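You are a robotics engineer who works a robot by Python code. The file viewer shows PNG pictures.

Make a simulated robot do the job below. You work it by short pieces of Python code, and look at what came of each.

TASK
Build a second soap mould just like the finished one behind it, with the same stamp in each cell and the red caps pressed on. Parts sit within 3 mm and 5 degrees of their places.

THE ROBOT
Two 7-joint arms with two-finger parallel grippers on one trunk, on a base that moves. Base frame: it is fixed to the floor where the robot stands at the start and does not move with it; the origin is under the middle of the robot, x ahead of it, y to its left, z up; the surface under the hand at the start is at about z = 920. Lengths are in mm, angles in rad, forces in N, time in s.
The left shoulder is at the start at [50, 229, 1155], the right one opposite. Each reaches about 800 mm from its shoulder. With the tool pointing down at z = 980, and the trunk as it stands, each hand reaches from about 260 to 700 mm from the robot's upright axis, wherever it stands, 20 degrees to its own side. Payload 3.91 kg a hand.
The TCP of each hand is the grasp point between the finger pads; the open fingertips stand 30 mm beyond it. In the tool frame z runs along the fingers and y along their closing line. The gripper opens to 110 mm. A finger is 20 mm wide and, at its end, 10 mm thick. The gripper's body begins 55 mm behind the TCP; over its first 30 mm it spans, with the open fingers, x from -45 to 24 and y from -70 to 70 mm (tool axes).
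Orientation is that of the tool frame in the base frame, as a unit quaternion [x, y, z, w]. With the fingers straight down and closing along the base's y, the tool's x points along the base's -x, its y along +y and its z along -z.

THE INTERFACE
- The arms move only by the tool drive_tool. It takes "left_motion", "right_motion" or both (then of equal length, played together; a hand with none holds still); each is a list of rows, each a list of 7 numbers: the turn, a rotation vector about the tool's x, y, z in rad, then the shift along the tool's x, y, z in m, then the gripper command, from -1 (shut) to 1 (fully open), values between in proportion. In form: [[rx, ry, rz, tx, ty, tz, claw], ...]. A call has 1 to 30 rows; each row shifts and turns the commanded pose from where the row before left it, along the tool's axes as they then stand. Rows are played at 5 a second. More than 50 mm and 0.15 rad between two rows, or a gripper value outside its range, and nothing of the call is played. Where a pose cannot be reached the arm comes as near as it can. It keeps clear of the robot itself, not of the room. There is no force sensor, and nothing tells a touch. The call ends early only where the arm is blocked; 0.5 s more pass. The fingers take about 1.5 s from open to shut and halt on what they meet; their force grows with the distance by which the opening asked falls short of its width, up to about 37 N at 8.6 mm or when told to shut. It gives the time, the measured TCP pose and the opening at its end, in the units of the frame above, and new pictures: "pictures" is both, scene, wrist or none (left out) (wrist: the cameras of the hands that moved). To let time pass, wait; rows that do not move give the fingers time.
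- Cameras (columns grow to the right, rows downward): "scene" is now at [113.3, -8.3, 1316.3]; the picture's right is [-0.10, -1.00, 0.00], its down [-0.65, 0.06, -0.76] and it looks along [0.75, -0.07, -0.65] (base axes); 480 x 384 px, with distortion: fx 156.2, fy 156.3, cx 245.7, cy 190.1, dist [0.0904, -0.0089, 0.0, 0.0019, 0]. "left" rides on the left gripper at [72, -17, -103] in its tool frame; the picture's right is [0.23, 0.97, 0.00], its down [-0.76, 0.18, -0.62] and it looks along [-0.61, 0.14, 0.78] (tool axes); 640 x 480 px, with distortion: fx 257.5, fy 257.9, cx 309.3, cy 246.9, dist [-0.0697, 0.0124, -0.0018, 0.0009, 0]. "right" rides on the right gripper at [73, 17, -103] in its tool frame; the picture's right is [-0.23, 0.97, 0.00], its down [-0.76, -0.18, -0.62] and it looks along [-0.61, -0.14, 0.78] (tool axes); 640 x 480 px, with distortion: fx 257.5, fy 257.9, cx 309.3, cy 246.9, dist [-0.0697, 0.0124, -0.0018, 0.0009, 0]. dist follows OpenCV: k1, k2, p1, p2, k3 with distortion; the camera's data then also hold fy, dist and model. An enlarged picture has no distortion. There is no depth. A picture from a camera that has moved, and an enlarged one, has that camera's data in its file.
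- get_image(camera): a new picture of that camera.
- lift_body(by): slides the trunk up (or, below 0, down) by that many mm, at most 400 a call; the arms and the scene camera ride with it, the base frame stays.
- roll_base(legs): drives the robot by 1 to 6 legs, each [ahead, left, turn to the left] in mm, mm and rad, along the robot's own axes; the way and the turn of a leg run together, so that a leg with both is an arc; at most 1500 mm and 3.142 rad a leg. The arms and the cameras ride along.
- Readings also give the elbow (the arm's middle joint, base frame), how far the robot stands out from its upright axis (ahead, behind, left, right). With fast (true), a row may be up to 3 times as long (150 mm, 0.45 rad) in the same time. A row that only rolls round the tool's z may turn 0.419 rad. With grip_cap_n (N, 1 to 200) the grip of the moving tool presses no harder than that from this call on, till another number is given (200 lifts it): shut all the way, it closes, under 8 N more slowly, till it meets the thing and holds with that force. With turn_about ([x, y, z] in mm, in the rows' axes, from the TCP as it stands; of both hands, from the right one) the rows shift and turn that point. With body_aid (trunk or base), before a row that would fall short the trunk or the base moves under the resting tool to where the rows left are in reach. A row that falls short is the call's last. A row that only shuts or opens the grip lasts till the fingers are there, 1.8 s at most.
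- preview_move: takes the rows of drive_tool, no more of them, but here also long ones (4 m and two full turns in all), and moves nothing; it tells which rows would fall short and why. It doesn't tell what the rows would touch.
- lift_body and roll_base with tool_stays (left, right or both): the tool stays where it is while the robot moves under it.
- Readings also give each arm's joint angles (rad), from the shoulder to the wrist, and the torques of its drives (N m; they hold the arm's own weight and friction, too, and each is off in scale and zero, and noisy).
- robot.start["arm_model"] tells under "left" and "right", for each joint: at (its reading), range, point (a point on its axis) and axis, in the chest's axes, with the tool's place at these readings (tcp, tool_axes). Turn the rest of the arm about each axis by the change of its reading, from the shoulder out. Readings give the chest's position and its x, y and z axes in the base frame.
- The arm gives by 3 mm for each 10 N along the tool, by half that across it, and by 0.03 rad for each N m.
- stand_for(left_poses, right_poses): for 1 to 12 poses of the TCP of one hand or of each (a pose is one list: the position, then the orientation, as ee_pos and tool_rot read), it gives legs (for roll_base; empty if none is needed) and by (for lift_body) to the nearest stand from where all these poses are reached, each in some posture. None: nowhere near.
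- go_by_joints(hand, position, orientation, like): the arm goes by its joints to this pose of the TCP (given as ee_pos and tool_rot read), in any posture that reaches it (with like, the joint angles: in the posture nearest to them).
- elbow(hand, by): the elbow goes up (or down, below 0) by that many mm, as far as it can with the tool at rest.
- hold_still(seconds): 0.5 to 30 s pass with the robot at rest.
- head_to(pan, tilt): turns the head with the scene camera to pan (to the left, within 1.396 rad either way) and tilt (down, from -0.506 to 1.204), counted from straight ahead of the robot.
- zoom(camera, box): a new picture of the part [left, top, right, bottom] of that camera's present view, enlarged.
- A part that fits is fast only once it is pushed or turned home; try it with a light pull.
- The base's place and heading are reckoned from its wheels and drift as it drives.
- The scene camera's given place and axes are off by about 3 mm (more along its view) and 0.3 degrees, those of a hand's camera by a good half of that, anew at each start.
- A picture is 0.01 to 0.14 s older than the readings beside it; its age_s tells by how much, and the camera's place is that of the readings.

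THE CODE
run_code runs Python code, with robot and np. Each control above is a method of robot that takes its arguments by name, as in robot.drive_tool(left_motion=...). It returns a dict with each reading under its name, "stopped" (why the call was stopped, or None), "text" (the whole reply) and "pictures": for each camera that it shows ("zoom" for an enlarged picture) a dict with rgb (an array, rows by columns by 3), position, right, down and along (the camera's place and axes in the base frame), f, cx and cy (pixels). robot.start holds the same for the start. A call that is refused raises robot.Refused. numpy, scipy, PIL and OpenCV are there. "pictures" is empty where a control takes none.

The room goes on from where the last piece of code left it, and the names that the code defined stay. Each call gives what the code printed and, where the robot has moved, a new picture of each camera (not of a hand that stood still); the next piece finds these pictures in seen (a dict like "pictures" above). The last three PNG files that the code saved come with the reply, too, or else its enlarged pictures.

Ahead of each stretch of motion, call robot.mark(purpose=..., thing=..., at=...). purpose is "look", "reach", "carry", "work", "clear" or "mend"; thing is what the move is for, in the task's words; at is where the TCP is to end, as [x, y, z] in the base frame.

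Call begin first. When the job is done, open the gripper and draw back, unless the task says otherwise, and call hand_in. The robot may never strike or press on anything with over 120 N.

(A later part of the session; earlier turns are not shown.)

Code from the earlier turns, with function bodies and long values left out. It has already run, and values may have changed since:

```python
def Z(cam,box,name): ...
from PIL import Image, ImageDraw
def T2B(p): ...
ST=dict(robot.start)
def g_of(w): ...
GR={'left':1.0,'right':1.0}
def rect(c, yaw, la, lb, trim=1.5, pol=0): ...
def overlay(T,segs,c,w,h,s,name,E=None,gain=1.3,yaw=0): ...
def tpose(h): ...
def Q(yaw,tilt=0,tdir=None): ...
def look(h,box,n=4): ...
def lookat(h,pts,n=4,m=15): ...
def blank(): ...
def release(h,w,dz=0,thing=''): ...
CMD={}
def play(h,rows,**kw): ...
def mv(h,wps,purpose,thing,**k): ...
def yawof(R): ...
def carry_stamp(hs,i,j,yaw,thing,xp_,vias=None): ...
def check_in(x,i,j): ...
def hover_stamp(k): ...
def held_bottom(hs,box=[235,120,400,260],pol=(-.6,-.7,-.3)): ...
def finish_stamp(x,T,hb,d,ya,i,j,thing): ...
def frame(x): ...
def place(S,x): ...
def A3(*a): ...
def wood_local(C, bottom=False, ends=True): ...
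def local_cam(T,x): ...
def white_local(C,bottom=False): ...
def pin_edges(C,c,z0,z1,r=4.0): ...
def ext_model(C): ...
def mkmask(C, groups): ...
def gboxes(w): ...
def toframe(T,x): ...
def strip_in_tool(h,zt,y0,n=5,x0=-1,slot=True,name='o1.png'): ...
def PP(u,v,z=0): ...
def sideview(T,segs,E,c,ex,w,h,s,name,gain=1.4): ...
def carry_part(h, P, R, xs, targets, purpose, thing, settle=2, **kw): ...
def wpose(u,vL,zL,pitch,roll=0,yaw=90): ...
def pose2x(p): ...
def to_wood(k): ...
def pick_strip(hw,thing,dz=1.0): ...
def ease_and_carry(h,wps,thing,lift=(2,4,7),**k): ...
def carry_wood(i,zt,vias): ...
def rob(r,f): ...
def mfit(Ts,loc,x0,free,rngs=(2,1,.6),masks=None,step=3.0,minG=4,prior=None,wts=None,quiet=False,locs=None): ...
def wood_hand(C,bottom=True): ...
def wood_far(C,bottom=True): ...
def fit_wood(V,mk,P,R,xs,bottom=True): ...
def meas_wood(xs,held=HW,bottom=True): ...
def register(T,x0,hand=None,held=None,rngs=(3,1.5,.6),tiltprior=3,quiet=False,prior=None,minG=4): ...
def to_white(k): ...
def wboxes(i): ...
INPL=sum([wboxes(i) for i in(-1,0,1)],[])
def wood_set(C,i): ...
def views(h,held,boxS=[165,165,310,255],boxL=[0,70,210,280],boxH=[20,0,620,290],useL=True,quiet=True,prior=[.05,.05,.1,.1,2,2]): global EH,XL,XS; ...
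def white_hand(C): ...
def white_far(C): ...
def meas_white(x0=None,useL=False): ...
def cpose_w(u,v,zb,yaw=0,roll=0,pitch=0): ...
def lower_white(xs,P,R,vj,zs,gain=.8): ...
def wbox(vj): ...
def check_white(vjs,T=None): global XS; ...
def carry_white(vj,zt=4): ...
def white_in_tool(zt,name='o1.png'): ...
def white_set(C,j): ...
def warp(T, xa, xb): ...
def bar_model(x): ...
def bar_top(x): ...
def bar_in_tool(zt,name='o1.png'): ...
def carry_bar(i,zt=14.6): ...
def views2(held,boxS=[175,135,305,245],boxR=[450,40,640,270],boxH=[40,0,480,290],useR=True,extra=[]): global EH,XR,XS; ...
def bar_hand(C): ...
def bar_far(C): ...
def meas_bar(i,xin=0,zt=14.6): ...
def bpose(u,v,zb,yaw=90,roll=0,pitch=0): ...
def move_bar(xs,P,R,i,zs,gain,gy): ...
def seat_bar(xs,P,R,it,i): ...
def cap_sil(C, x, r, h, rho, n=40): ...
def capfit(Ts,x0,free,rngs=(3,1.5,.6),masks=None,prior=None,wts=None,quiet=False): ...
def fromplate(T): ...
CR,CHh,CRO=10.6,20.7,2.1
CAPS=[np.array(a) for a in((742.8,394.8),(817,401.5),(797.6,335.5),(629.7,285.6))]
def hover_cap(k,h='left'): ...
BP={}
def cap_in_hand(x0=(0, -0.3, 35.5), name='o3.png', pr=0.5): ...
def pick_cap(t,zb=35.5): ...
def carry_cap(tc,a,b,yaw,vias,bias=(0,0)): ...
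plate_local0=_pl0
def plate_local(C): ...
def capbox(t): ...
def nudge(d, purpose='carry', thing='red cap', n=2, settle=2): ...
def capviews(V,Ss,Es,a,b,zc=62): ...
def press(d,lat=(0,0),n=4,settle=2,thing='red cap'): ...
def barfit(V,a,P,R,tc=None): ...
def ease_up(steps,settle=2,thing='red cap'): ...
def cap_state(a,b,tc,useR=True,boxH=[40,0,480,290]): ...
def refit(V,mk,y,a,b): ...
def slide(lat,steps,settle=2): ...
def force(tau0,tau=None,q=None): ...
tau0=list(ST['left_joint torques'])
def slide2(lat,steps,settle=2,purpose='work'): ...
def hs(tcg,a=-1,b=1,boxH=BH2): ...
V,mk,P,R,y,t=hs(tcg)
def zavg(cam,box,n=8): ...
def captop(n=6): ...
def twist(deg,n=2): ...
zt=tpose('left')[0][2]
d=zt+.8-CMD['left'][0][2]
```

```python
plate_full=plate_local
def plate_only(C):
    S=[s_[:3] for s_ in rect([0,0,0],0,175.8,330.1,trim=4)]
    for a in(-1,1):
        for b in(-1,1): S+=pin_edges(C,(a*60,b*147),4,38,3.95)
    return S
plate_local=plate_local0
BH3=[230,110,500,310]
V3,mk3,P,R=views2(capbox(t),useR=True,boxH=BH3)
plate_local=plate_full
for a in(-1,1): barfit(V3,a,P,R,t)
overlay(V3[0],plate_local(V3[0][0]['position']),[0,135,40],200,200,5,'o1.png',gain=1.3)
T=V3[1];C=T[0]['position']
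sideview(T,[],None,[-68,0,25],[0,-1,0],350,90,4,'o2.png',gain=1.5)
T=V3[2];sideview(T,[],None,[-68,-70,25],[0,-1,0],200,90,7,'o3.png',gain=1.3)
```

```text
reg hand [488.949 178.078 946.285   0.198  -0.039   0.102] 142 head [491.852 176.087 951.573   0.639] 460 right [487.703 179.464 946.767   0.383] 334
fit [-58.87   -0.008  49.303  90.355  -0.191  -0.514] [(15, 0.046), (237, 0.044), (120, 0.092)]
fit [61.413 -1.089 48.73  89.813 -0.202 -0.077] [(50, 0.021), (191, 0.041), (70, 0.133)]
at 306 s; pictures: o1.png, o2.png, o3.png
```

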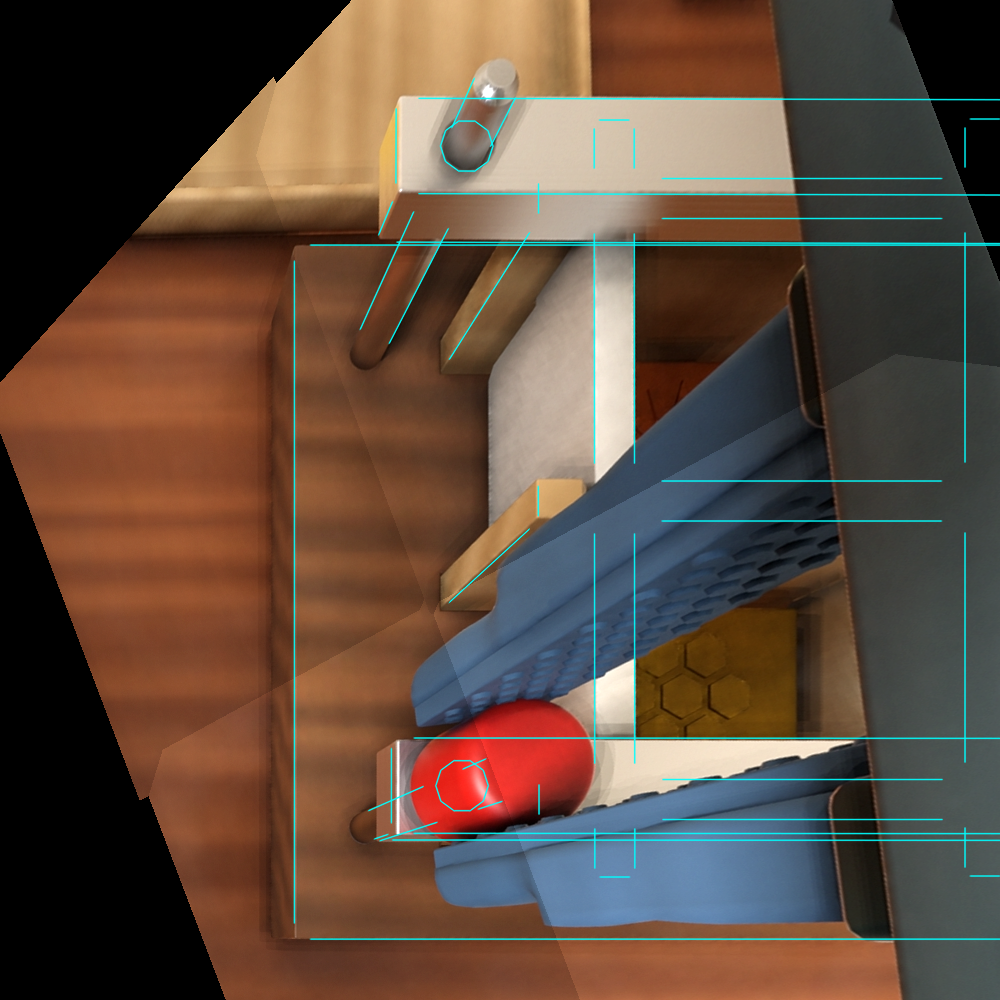

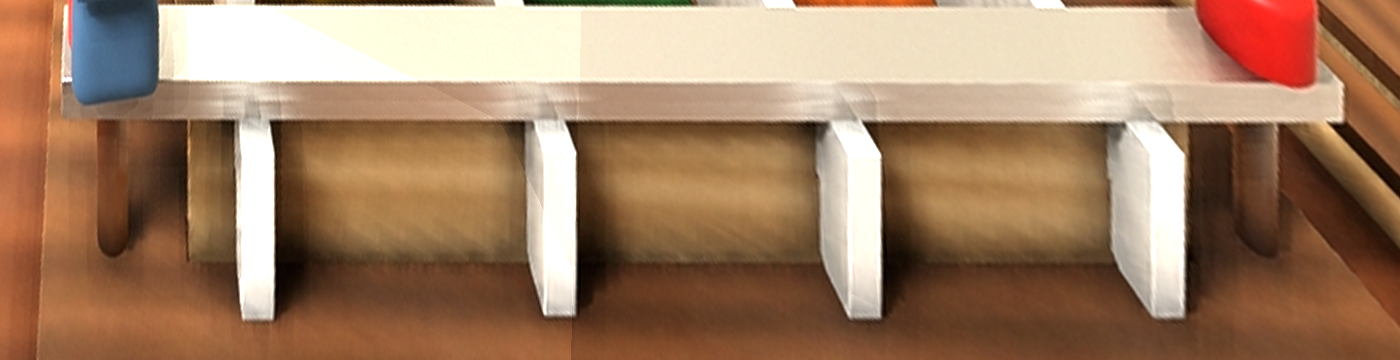

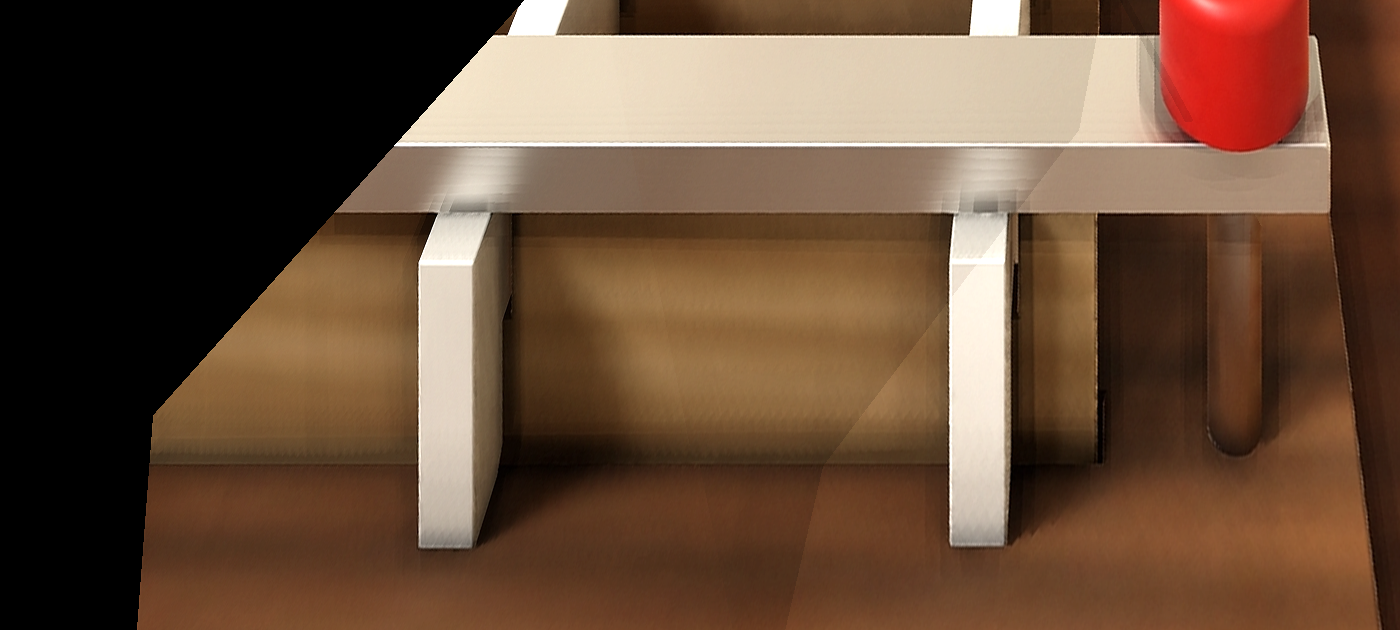

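```python
slide2((0,0),[-4,-5,-4],settle=2,purpose='mend')
tcg=cap_in_hand((-1,-.1,36.5),'o3.png',pr=1)
def hs2(tcg,a,b,boxH):
    V,mk,P,R=views2(capbox(tcg),useR=False,boxH=boxH)
    c=P+R.apply(tcg);pin=A3(60*a,147*b,0);print('hand+tc off',c-pin)
    m2=[mk[0],lambda p,v0=pin[1]: p[1]>v0+8.0]
    y,Es,Ss=capfit(V,[*c,0,0,CR,CHh,CRO],[0,1,2],rngs=(2,1,.6),masks=m2,wts=[1,1],quiet=True);print('fit off',y[:3]-pin,[len(E) for E in Es])
    capviews(V,Ss,Es,a,b);return V,mk,P,R,y
V,mk,P,R,y=hs2(tcg,-1,1,BH3)
```

```text
tcp [ 428.503  326.61  1047.9  ] cmd [ 429.423  326.924 1046.4  ] None w 20.2 [5.71, -0.21, 3.94, -1.75, -0.12, -0.01, 0.03] F [-0.5 -2.  -1.4] t 306.8
held cap bottom in tool [-0.543 -0.127 36.415] tilt [-0.142 -0.452] 33 0.156
reg hand [489.544 177.578 946.092   0.18   -0.058  -0.023] 207 head [491.947 175.972 951.258   0.602] 824 right [487.703 179.464 946.767   0.383] 0
hand+tc off [ 0.223  0.913 65.066]
fit off [-0.211  1.431 66.011] [29, 9]
at 307 s; pictures: scene, left, o3.png, v.png
```

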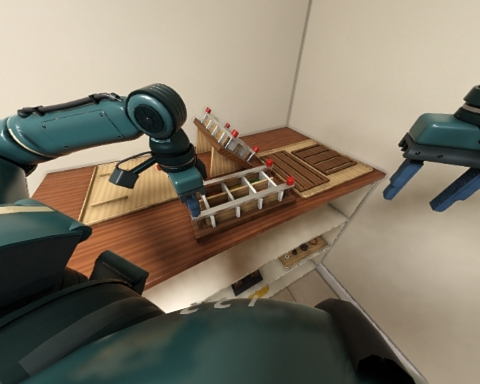

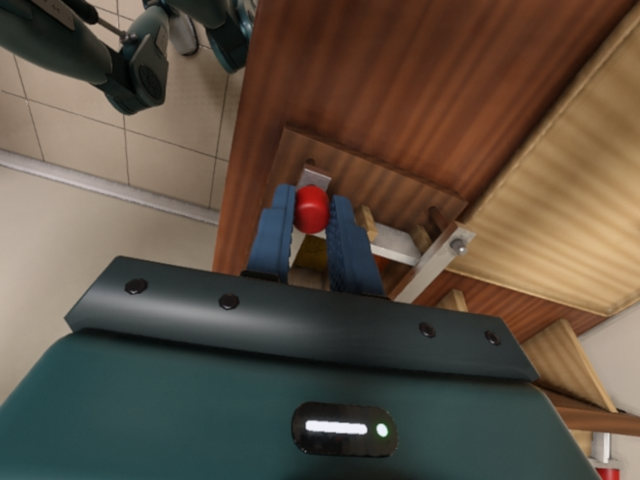

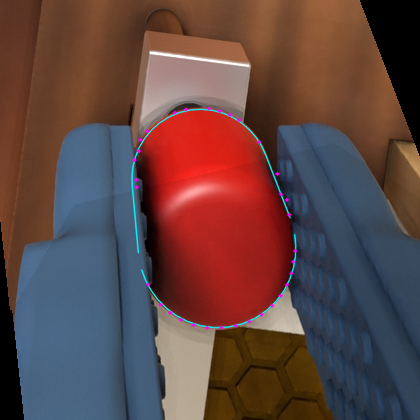

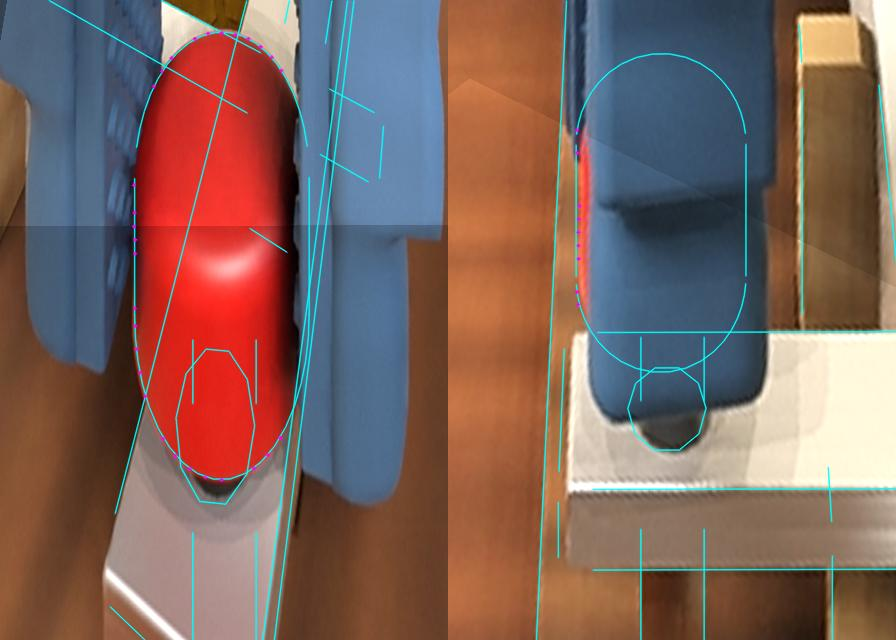

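```python
slide((0,-1.1),[1.0,2,4,4,3],settle=2);print(force(tau0))
V,mk,P,R,y=hs2(tcg,-1,1,BH3)
```

```text
tcp [ 429.269  324.591 1033.5  ] cmd [ 429.423  325.824 1032.4  ] None w 20.2 [6.03, -0.23, 4.35, -1.71, -0.12, 0.48, 0.03]
[-1.2 -2.9 -0.2]
reg hand [489.375 177.37  945.796   0.208  -0.048   0.021] 192 head [492.116 175.902 951.088   0.605] 829 right [487.703 179.464 946.767   0.383] 0
hand+tc off [ 0.12  -0.02  50.973]
fit off [-0.104  0.035 51.209] [30, 11]
at 308 s; pictures: scene, left, v.png
```

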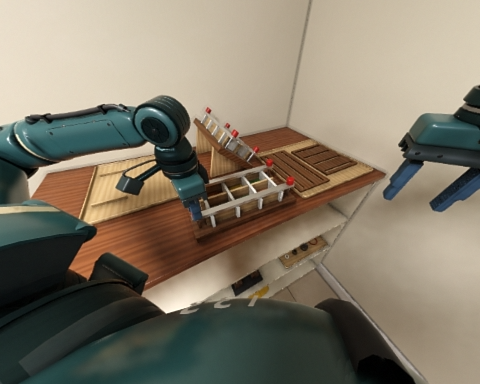

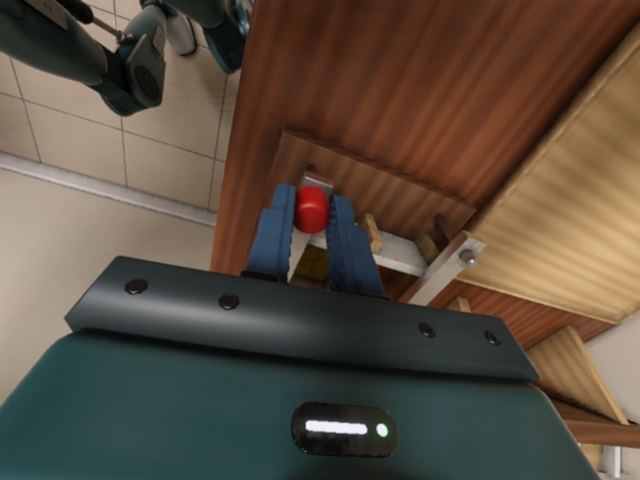

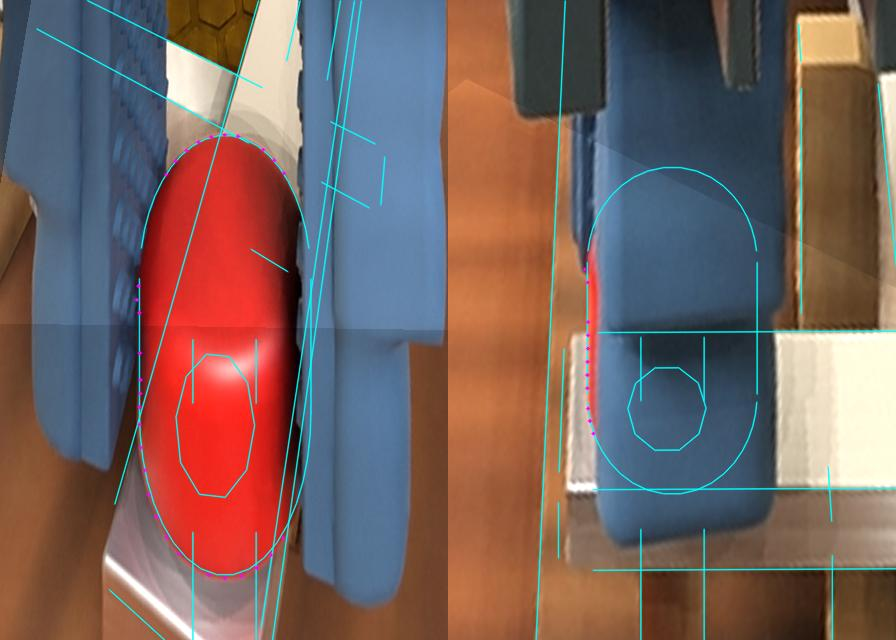

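```python
slide((0,.45),[1.6],settle=0)
slide2((0,.6),[4,4,3.6],settle=2)
V,mk,P,R,y=hs2(tcg,-1,1,BH3)
zt=tpose('left')[0][2];d=zt-.3-CMD['left'][0][2]
slide2((0,-.6),list(-d*np.array([.38,.3,.2,.12])),settle=1)
Z('scene',[178,193,218,233],'z0.png')
for k in range(3):
    ease_up([.8],settle=1);F=force(tau0);print(F)
    if F[2]>2.5: break
Z('scene',[178,193,218,233],'z1.png')
```

```text
tcp [ 429.132  324.876 1031.4  ] cmd [ 429.423  326.274 1030.8  ] None w 20.2 [5.49, 0.61, 3.88, -1.28, -0.19, 0.14, -0.01]
tcp [ 430.468  325.453 1031.2  ] cmd [ 429.423  326.874 1019.2  ] None w 20.2 [-0.63, -0.11, -2.2, 0.05, -0.26, -0.01, 0.1] F [  0.1  -2.2 -29.6] t 309.9
reg hand [488.553 177.316 946.149   0.149  -0.062   0.108] 199 head [492.081 175.906 950.998   0.613] 808 right [487.703 179.464 946.767   0.383] 0
hand+tc off [ 0.222  0.016 48.69 ]
fit off [-0.124  0.33  49.151] [32, 12]
tcp [ 429.499  325.932 1031.   ] cmd [ 429.423  326.274 1030.9  ] None w 20.2 [6.39, -0.14, 4.19, -1.45, -0.11, 0.02, 0.04] F [-1.2 -1.3  1.1] t 311.0
tcp [ 429.412  325.82  1030.9  ] cmd [ 429.423  326.274 1031.7  ] None w 20.2 [6.43, -0.05, 4.89, -1.89, -0.1, 0.0, -0.03]
[-0.5 -1.6  2.5]
tcp [ 429.412  325.82  1031.   ] cmd [ 429.423  326.274 1032.5  ] None w 20.2 [7.57, -0.35, 5.76, -2.33, -0.13, 0.42, 0.03]
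[-0.9 -3.3  6.2]
at 312 s; pictures: scene, v.png, z0.png, z1.png
```

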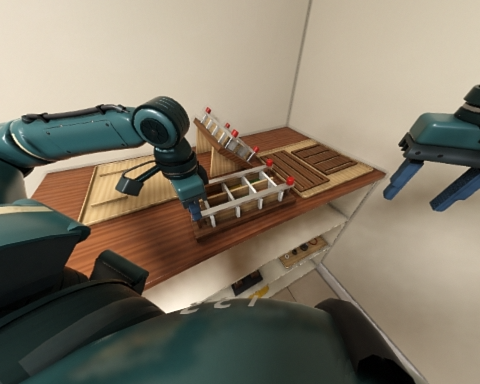

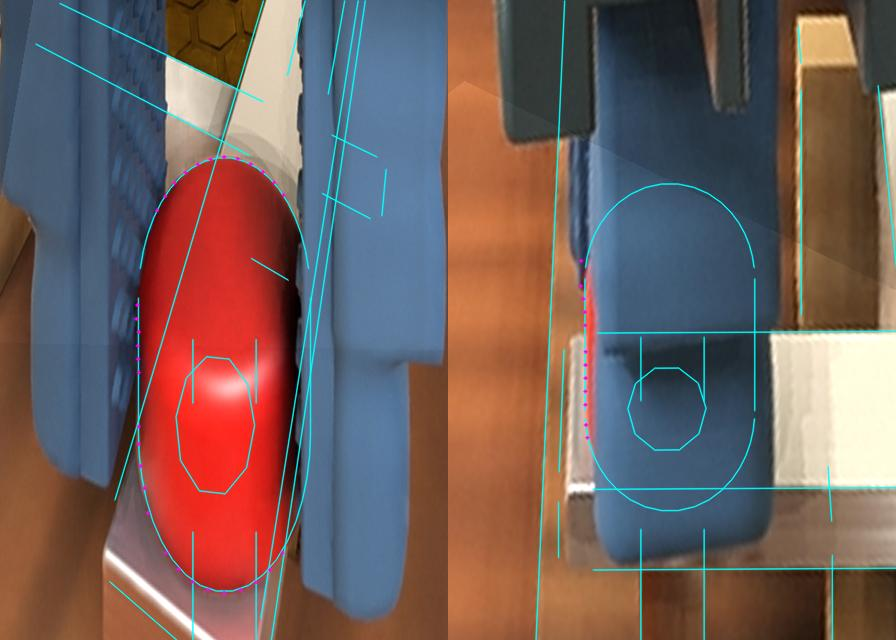

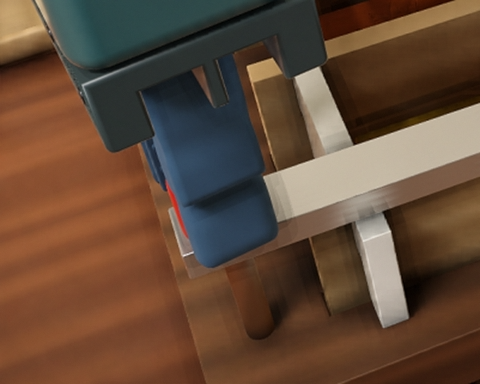

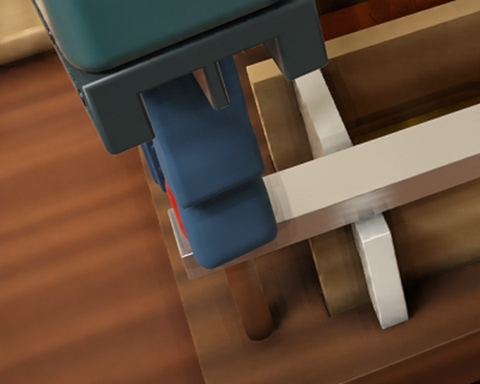

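```python
release('left',34,dz=1.4,thing='red cap')
P,R=CMD['left'];c=A3(*CAPS[1][:2],0)+[0,0.5,0];yw=-68
mv('left',[(P+[0,0,35],R,None),([545,345,1064],Q(-78),34),([700,382,1038],Q(-71),34),([c[0]-25,c[1]-3,1012],Q(yw),34),([c[0],c[1],998],Q(yw),34),([c[0],c[1],985],Q(yw),34)],'reach','red cap')
t=hover_cap(1)
```

```text
released 34.2
t 316.2 rows 16 err [-0.455  0.621 -1.7  ] w 34.2 elbow [ 560.  557. 1148.] q [ 1.48  1.19 -1.36  0.91  1.46 -1.66 -0.58] chest z 1158.3
   sync diff [ 0.367  0.461 -1.241] [ 0.043  0.059 -0.177]
cap [817.432 402.389 924.599   0.      0.     10.6    20.7     2.1  ] [(49, 0.043)]
cap bottom in tool [ 0.401 -0.568 59.621]
at 316 s; pictures: scene, left, o1.png
```

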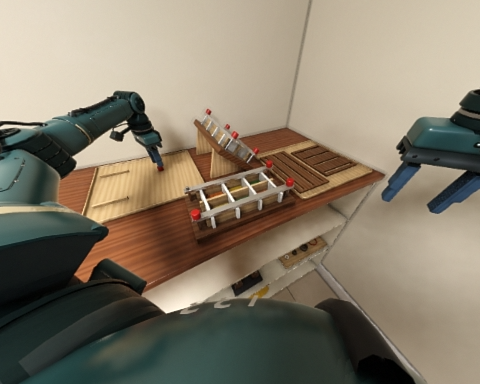

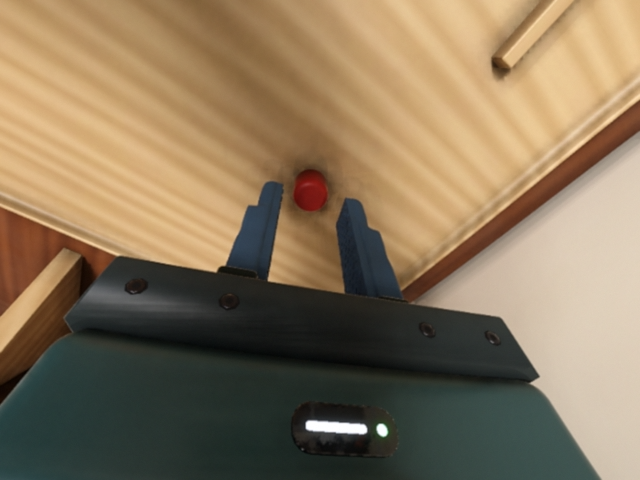

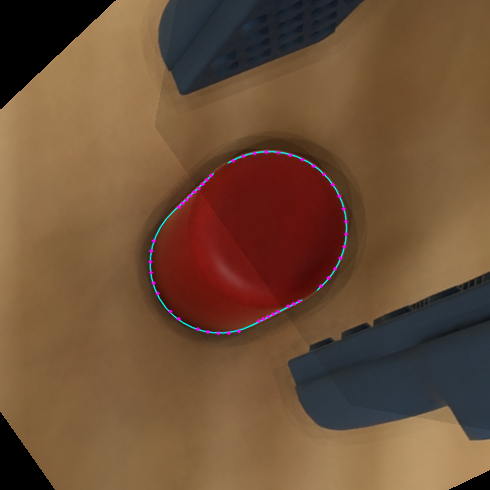

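```python
tc=pick_cap(t+A3(-.6,0,0),zb=37.0);print(tpose('left')[0])
if 19<ST['left_width']<22:
    P,R=CMD['left'];yaw=-60
    tg=PP(60,147,62+4.5)-Q(yaw).apply(tc)+[0.2,1.0,0]
    mv('left',[(P+[0,0,40],R,None),([715,372,1045],Q(-65),None),([590,335,1068],Q(-61),None),(tg+[0,0,15],Q(yaw),None),(tg,Q(yaw),None)],'carry','red cap')
    print(tpose('left')[0],CMD['left'][0],ST['left_joint torques'])
```

```text
w 20.4
held cap bottom in tool [ 0.047 -0.398 37.099] tilt [-0.263  0.145] 31 0.029
[816.075 402.358 963.   ]
t 320.3 rows 13 err [ 0.409 -0.995  0.962] w 20.3 elbow [ 540.  616. 1163.] q [ 1.48  1.4  -1.19  2.09  1.7  -1.83  0.56] chest z 1162.4
   sync diff [ 0.548 -0.512  0.723] [-0.007  0.074  0.093]
[ 549.223  324.944 1050.3  ] [ 548.896  325.863 1049.446] [7.21, 0.8, 5.22, -1.1, -0.16, -0.11, 0.0]
at 320 s; pictures: scene, left, o3.png
```

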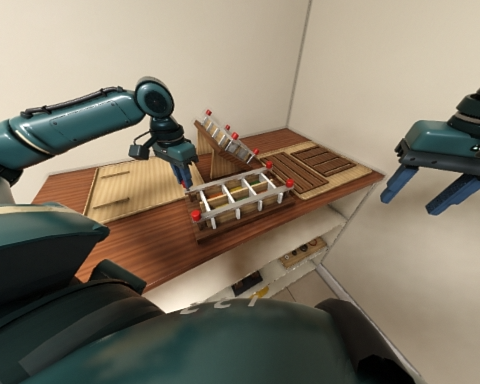

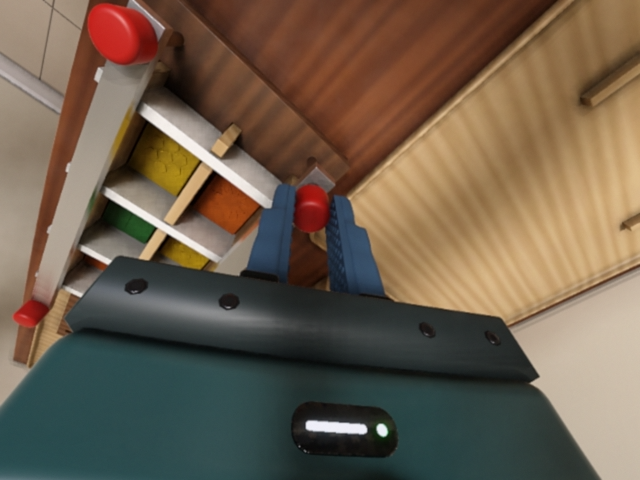

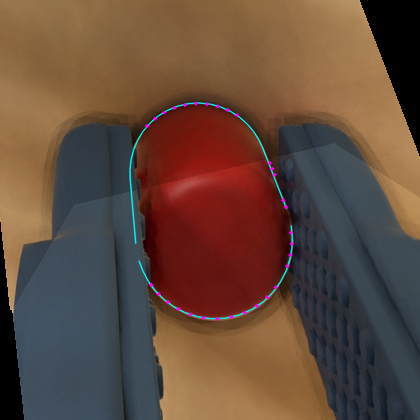

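```python
tau0=list(ST['left_joint torques'])
BP[-1][1]=-0.1
for a_,b_ in((-1,-1),(1,-1),(-1,1)): INPL.append(((60*a_-11,147*b_-11,50),(60*a_+11,147*b_+11,71)))
BH4=[90,20,390,270]
V,mk,P,R,y,t=hs(tc,1,1,BH4)
```

```text
reg hand [489.62  178.244 944.3    -0.091   0.141   0.165] 258 head [492.113 176.068 951.232   0.625] 999 right [487.703 179.464 946.767   0.383] 0
  start -2 off [ 0.049 -0.449 65.402] [22, 20] 29
  start 0 off [ 0.056 -0.442 65.345] [20, 22] 30
  start 2 off [ 0.067 -0.412 65.577] [23, 19] 24
cap off [ 0.056 -0.442 65.345] in tool [-1.456 -0.119 39.99 ] tool tilt [ 0.12  -0.206]
at 320 s; pictures: v.png
```

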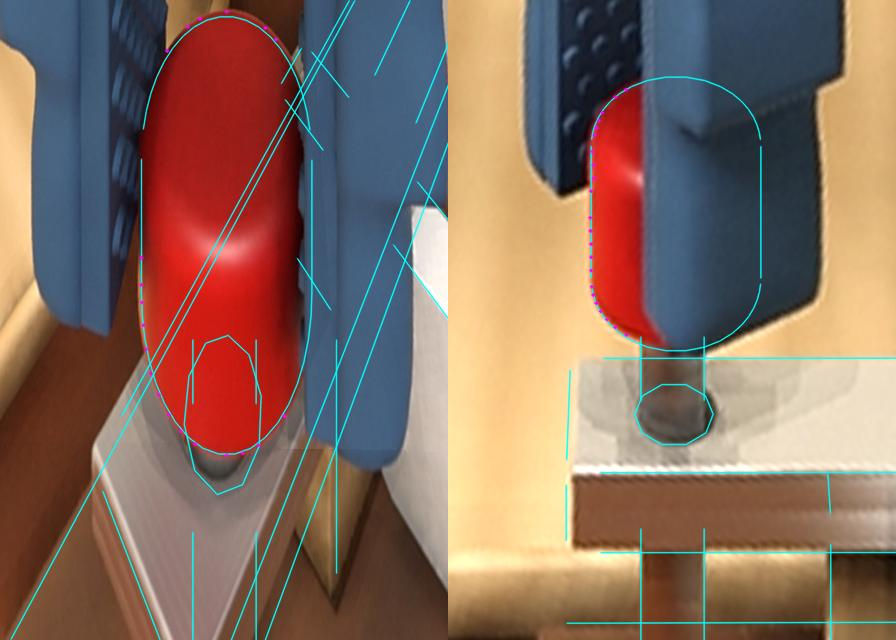

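```python
BP[1][1]=-.85
slide((0,.45),[1.2,2,4,4,2.9],settle=2);print(force(tau0))
V,mk,P,R,y,t=hs(t,1,1,BH4)
```

```text
tcp [ 549.625  326.509 1035.5  ] cmd [ 548.896  326.313 1035.346] None w 20.3 [6.27, 1.23, 5.37, -0.5, -0.09, 0.0, 0.09]
[-1.1  1.1 -0.7]
reg hand [488.669 178.697 945.022   0.114   0.049   0.091] 301 head [492.313 175.887 951.056   0.619] 1009 right [487.703 179.464 946.767   0.383] 0
  start -2 off [ 0.605  0.554 50.963] [22, 15] 28
  start 0 off [ 0.664  0.526 50.797] [24, 19] 34
  start 2 off [ 0.688  0.507 50.729] [17, 19] 30
cap off [ 0.664  0.526 50.797] in tool [-1.361 -0.104 39.955] tool tilt [ 0.116 -0.03 ]
at 322 s; pictures: scene, left, v.png
```

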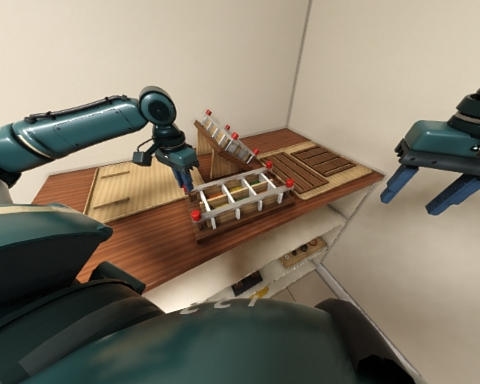

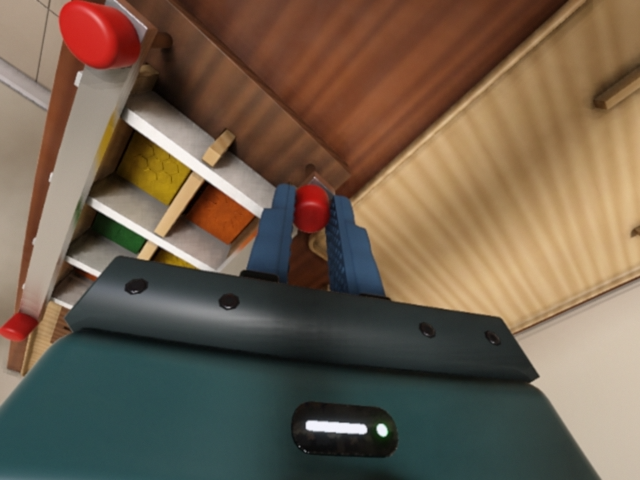

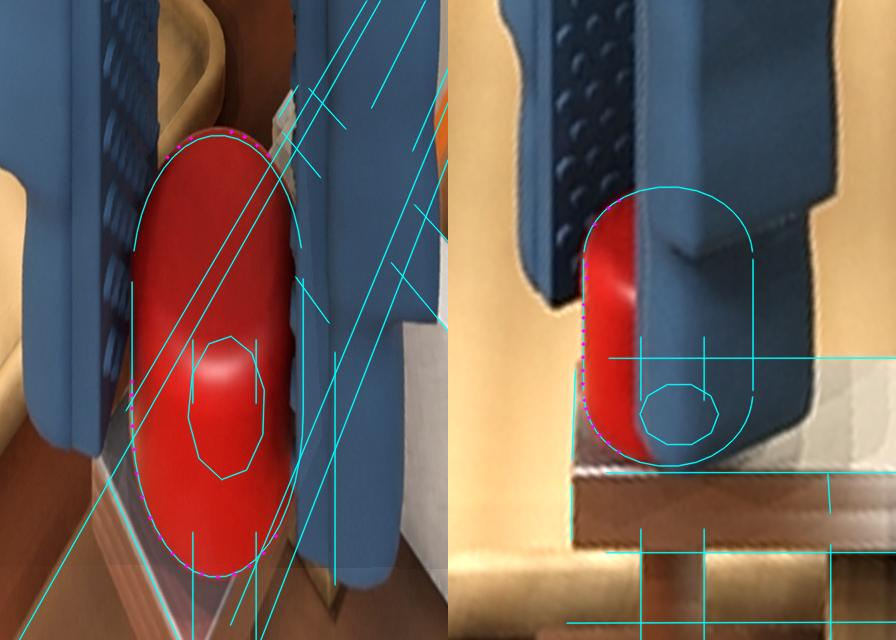

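```python
slide((-.55,-.45),[.2,.9],settle=0)
slide2((0,.5),[4,4,3.5,2.2],settle=2)
V,mk,P,R,y,t=hs(t,1,1,BH4)
print('pressed',y[:3])
```

```text
tcp [ 548.681  326.789 1036.1  ] cmd [ 548.346  325.863 1034.246] None w 20.3 [6.4, 0.65, 5.14, -0.31, 0.03, 0.12, 0.07]
tcp [ 548.521  326.466 1033.   ] cmd [ 548.346  326.363 1020.546] None w 20.3 [-1.72, -0.47, -2.21, 1.0, 0.76, 0.87, 0.12] F [ -4.3  -1.6 -27.2] t 323.7
reg hand [489.545 177.235 944.873   0.092   0.064   0.07 ] 223 head [492.039 175.934 951.488   0.662] 1060 right [487.703 179.464 946.767   0.383] 0
  start -2 off [ 0.767 -0.209 47.411] [12, 16] 25
  start 0 off [ 0.693 -0.206 47.514] [13, 16] 23
  start 2 off [ 0.712 -0.219 47.518] [15, 15] 24
cap off [ 0.767 -0.209 47.411] in tool [-1.846  0.08  40.176] tool tilt [ 0.873 -0.477]
pressed [ 60.767 146.791  47.411]
at 324 s; pictures: scene, left, v.png
```

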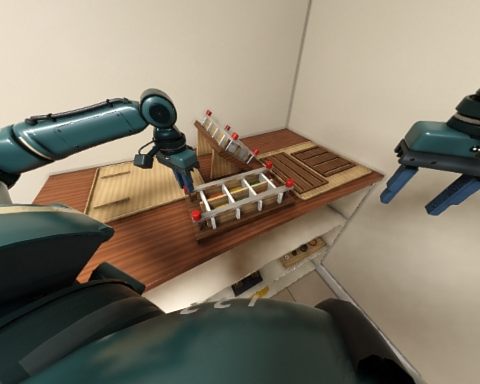

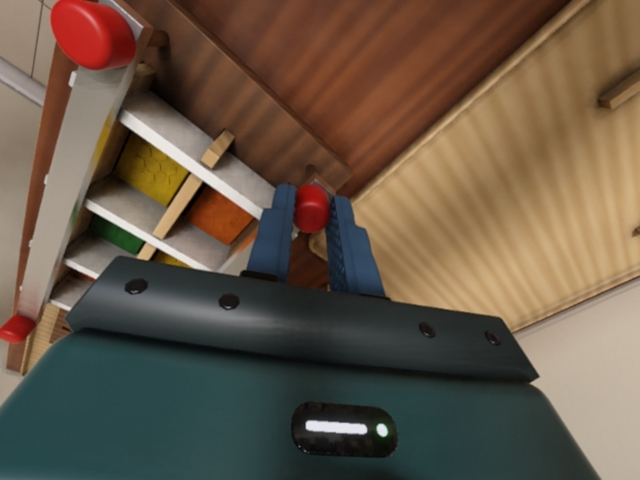

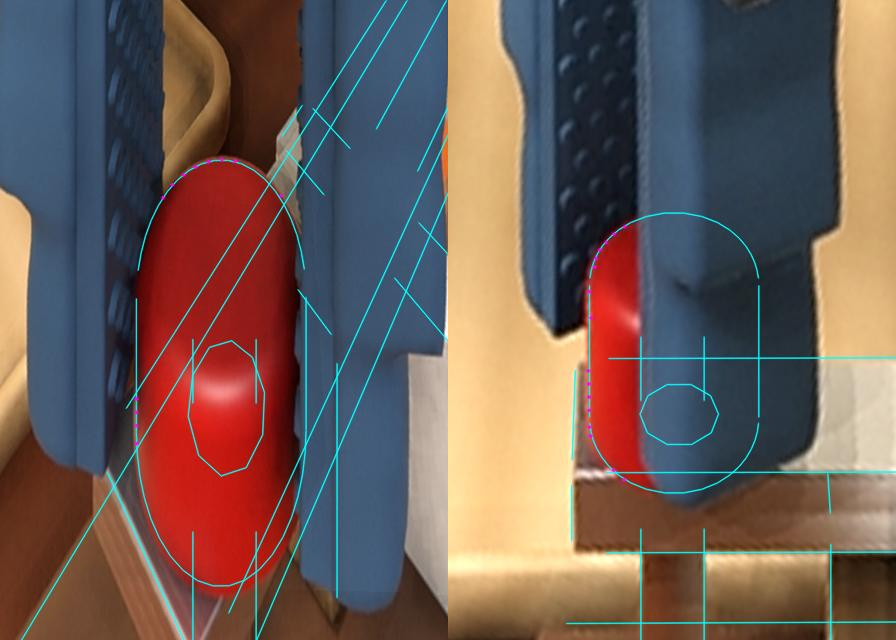

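```python
slide2((.7,.1),[1.2,.8],settle=2)
zt=tpose('left')[0][2];d=zt-.5-CMD['left'][0][2]
slide2((-.5,-.4),list(-d*np.array([.38,.3,.2,.12])),settle=1)
Z('scene',[172,168,207,203],'z0.png')
for k in range(4):
    if force(tau0)[2]>2.5: break
    ease_up([.8],settle=1);print(force(tau0))
Z('scene',[172,168,207,203],'z1.png')
```

```text
tcp [ 548.172  326.824 1031.6  ] cmd [ 549.046  326.463 1018.546] None w 20.3 [-2.56, 0.27, -3.06, 0.2, 0.15, 0.56, 0.11] F [ -1.1  -0.7 -30.6] t 324.6
tcp [ 549.116  326.543 1033.7  ] cmd [ 548.546  326.063 1031.1  ] None w 20.3 [6.36, 1.03, 4.98, -0.2, 0.09, 0.07, 0.1] F [-2.1  1.  -0.9] t 325.7
tcp [ 549.116  326.543 1033.7  ] cmd [ 548.546  326.063 1031.9  ] None w 20.3 [6.31, 1.61, 5.47, -0.8, 0.05, -0.02, 0.03]
[-0.6  1.8 -0.2]
tcp [ 549.215  326.556 1033.7  ] cmd [ 548.546  326.063 1032.7  ] None w 20.3 [7.36, 1.89, 6.29, -0.66, -0.18, -0.03, 0.06]
[-0.5  2.3  3.1]
at 327 s; pictures: scene, z0.png, z1.png
```

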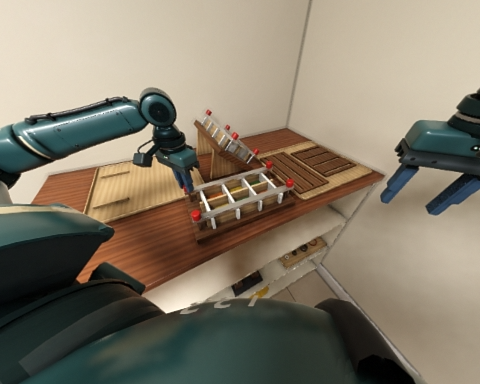

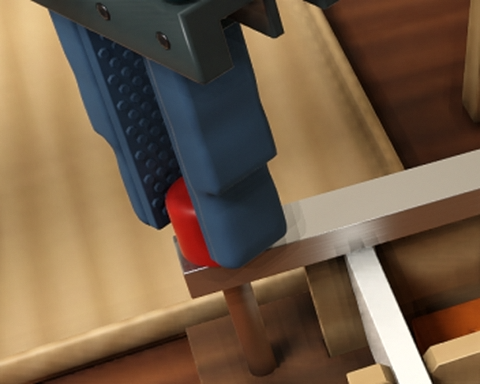

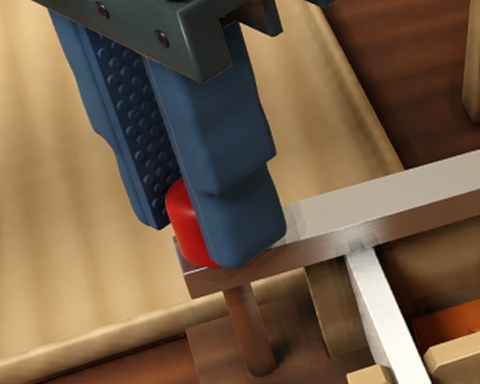

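```python
ease_up([.8],settle=1);print(force(tau0))
Z('scene',[172,168,207,203],'z1.png')
```

```text
tcp [ 549.215  326.556 1033.7  ] cmd [ 548.546  326.063 1033.5  ] None w 20.3 [8.6, 1.35, 7.11, -0.96, -0.29, -0.14, 0.11]
[-0.2  1.   6. ]
at 327 s; pictures: scene, z1.png
```

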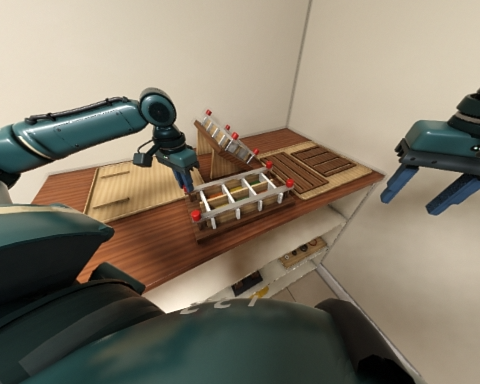

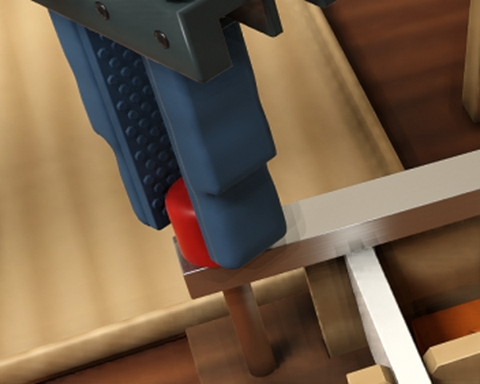

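```python
release('left',30,dz=1.8,thing='red cap')
INPL.append(((49,136,50),(71,158,71)))
P,R=CMD['left'];tg=PP(60,-147,105.5)+[0,1.2,0]
mv('left',[(P+[0,0,28],R,None),([549,70,1062],Q(-45),30),(tg+[0,0,6],Q(-40),30),(tg,Q(-40),30)],'reach','red cap')
def seated_cap(a,b,boxH):
    global INPL
    keep=INPL;INPL=[B_ for B_ in INPL if not(abs(B_[0][0]-(60*a-11))<.01 and abs(B_[0][1]-(147*b-11))<.01)]
    H=look('left',boxH,4);w=ST['left_width']
    T=lookat('left',[PP(60*a+i,147*b+j,z) for i in(-14,14) for j in(-14,14) for z in(48,72)],5,m=8);INPL=keep
    c=PP(60*a,147*b,49.5)
    y,Es,Ss=capfit([T],[*c,0,0,CR,CHh,CRO],[0,1,2],rngs=(4,2,1,.6),prior=[.02,.02,1.],masks=[mkmask(T[0]['position'],[(T[0]['P'],T[0]['R'],gboxes(w))])])
    t=T[0]['R'].inv().apply(y[:3]-T[0]['P']);print('cap bottom in tool',t)
    overlay(T,Ss[0],[y[0],y[1],y[2]+10],70,70,7,'o1.png',Es[0],gain=1.);return t
t=seated_cap(1,-1,[200,100,450,300]);print(ST['left_joint torques'])
```

```text
released 30.3
t 330.6 rows 13 err [-0.209 -1.414 -0.539] w 30.3 elbow [ 524.  325. 1180.] q [ 1.64  0.42 -1.4   1.06  1.54 -1.78  0.85] chest z 1158.2
   sync diff [ 0.064 -0.882 -0.063] [ 0.145  0.255 -0.173]
cap [550.831  31.472 995.386   0.      0.     10.6    20.7     2.1  ] [(45, 0.09)]
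cap bottom in tool [-1.167  0.71  56.262]
[15.67, 0.63, 5.08, 0.27, -0.11, 0.05, 0.09]
at 331 s; pictures: scene, left, o1.png
```

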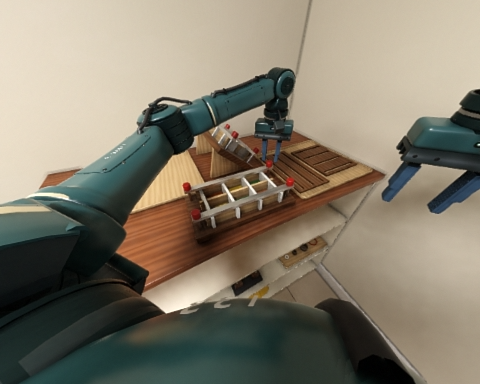

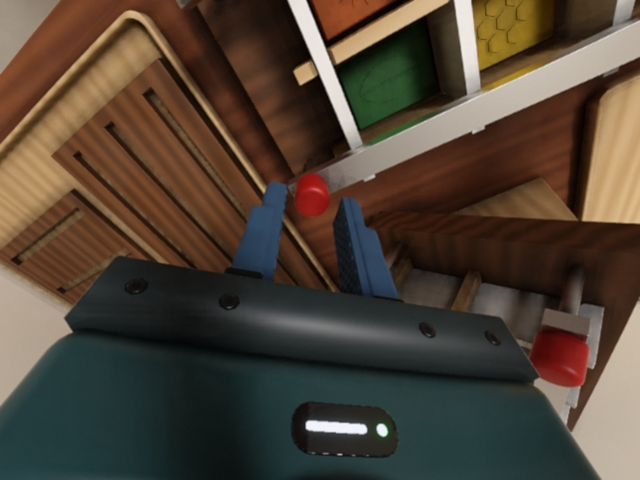

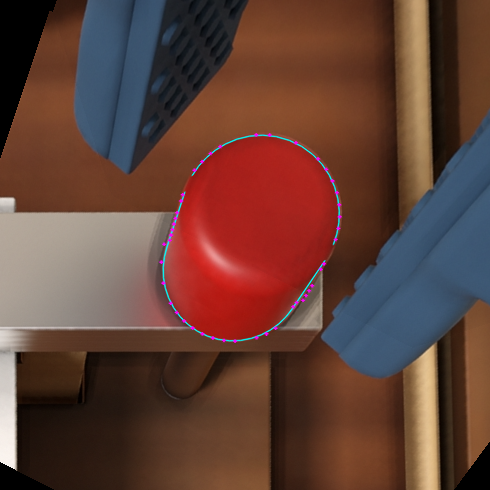

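```python
def try_cap(a,b,t,ybias=.2):
    global tau0
    g=GR['left'];dn=t[2]-37.5
    robot.mark(purpose='reach',thing='red cap',at=T2B(CMD['left'][0]-A3(0,0,dn)).tolist())
    play('left',[[0,0,0,float(t[0]*.5/1000),ybias/1000,float(dn*.55/1000),g],[0,0,0,0,0,float(dn*.45/1000),g],[0,0,0,0,0,0,g],[0,0,0,0,0,0,g]])
    tau0=list(ST['left_joint torques'])
    t1=cap_in_hand((t[0]*.5,0,37.5),'o3.png',pr=1.);e=t1[1]+.17
    rows=([[0,0,0,0,float(e*.8/1000),0,g]] if abs(e)>.3 else [])+[[0,0,0,0,0,0,g_of(10)]]
    play('left',rows);print('w',ST['left_width'],tpose('left')[0],CMD['left'][0],force(tau0),ST['left_joint torques'])
    bx=[255,152,285,176] if a>0 else [276,171,306,195]
    i0=zavg('scene',bx,4);z0=tpose('left')[0][2];n=0
    for k in range(5):
        ease_up([.8],settle=1);F=force(tau0);print(F);n+=1
        if F[2]>3.8 or tpose('left')[0][2]-z0>2.2: break
    i1=zavg('scene',bx,4);Image.fromarray(np.hstack([i0,i1]).astype(np.uint8)).save('z.png');return n,F
n,F=try_cap(1,-1,t)
```

```text
held cap bottom in tool [ 0.309  0.33  37.546] tilt [0.469 0.553] 47 0.046
w 20.1 [ 549.77   32.68 1032.4 ] [ 550.075   31.941 1032.466] [-0.3  1.1  0.4] [16.05, 0.49, 5.11, 0.07, -0.03, -0.07, 0.04]
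tcp [ 549.36    32.728 1034.5  ] cmd [ 550.075   31.941 1033.266] None w 20.0 [16.6, -0.19, 5.2, -0.14, 0.0, -0.12, 0.02]
[-0.6  0.2  1.1]
tcp [ 550.468   31.964 1035.1  ] cmd [ 550.075   31.941 1034.066] None w 20.0 [16.47, -0.24, 5.17, -0.11, -0.01, -0.1, 0.01]
[-0.7  0.1  0.8]
at 333 s; pictures: scene, left, o3.png, z.png
```

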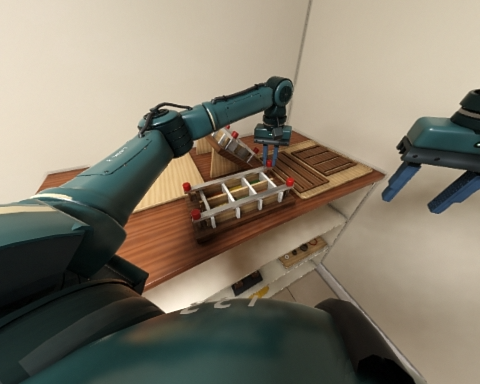

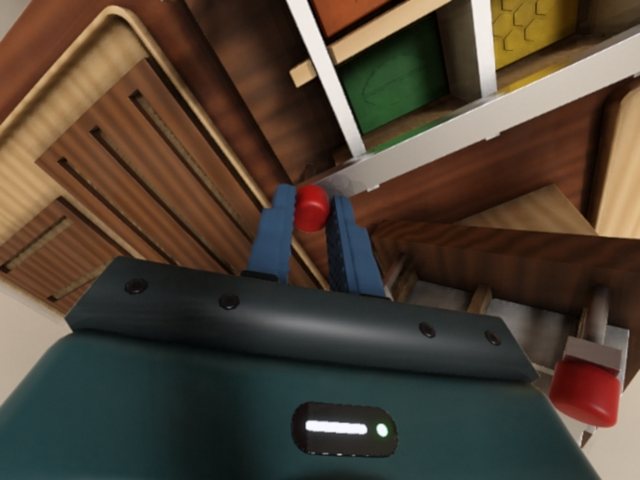

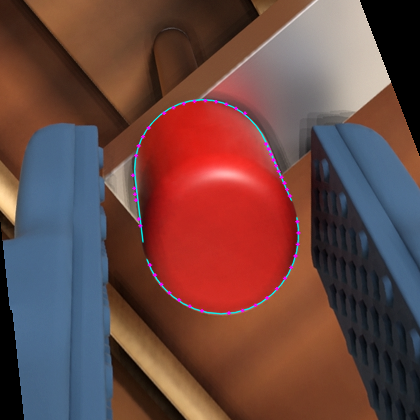

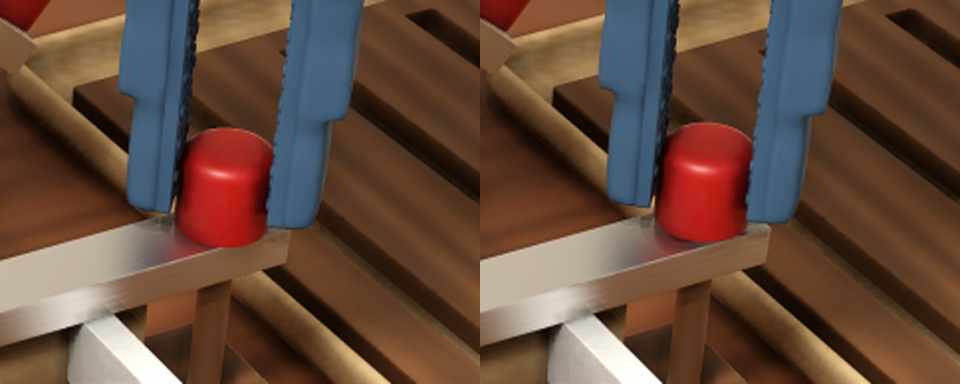

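```python
INPL=[B_ for B_ in INPL if not(abs(B_[0][0]-49)<.01 and abs(B_[0][1]+158)<.01)]
slide2((0,0),[-4,-5,-4],settle=2,purpose='mend')
tc=A3(.3,-.15,37.5)
V,mk,P,R,y,Es,Ss=cap_state(1,-1,tc,boxH=[230,0,600,260]);capviews(V,Ss,Es,1,-1);print(R.inv().apply(y[:3]-P))
```

```text
tcp [ 551.55    31.399 1047.8  ] cmd [ 550.075   31.941 1047.066] None w 20.0 [16.25, -0.11, 4.98, 0.18, -0.06, -0.03, 0.04] F [-0.8  0.4  0.5] t 334.3
reg hand [491.678 177.88  944.693   0.146   0.147  -0.015] 176 head [492.065 176.044 951.568   0.659] 1101 right [487.472 177.403 947.053   0.306] 517
by hand cam + tc: cap bottom [  59.347 -147.324   64.636] off [-0.653 -0.324] tool tilt [-0.175 -0.065]
cap [  60.171 -148.106   63.535    0.       0.      10.6     20.7      2.1  ] [(22, 0.107), (14, 0.268), (23, 0.055)]
all views: off [ 0.171 -1.106 63.535]
[-0.836 -0.208 38.599]
at 334 s; pictures: scene, left, v.png
```

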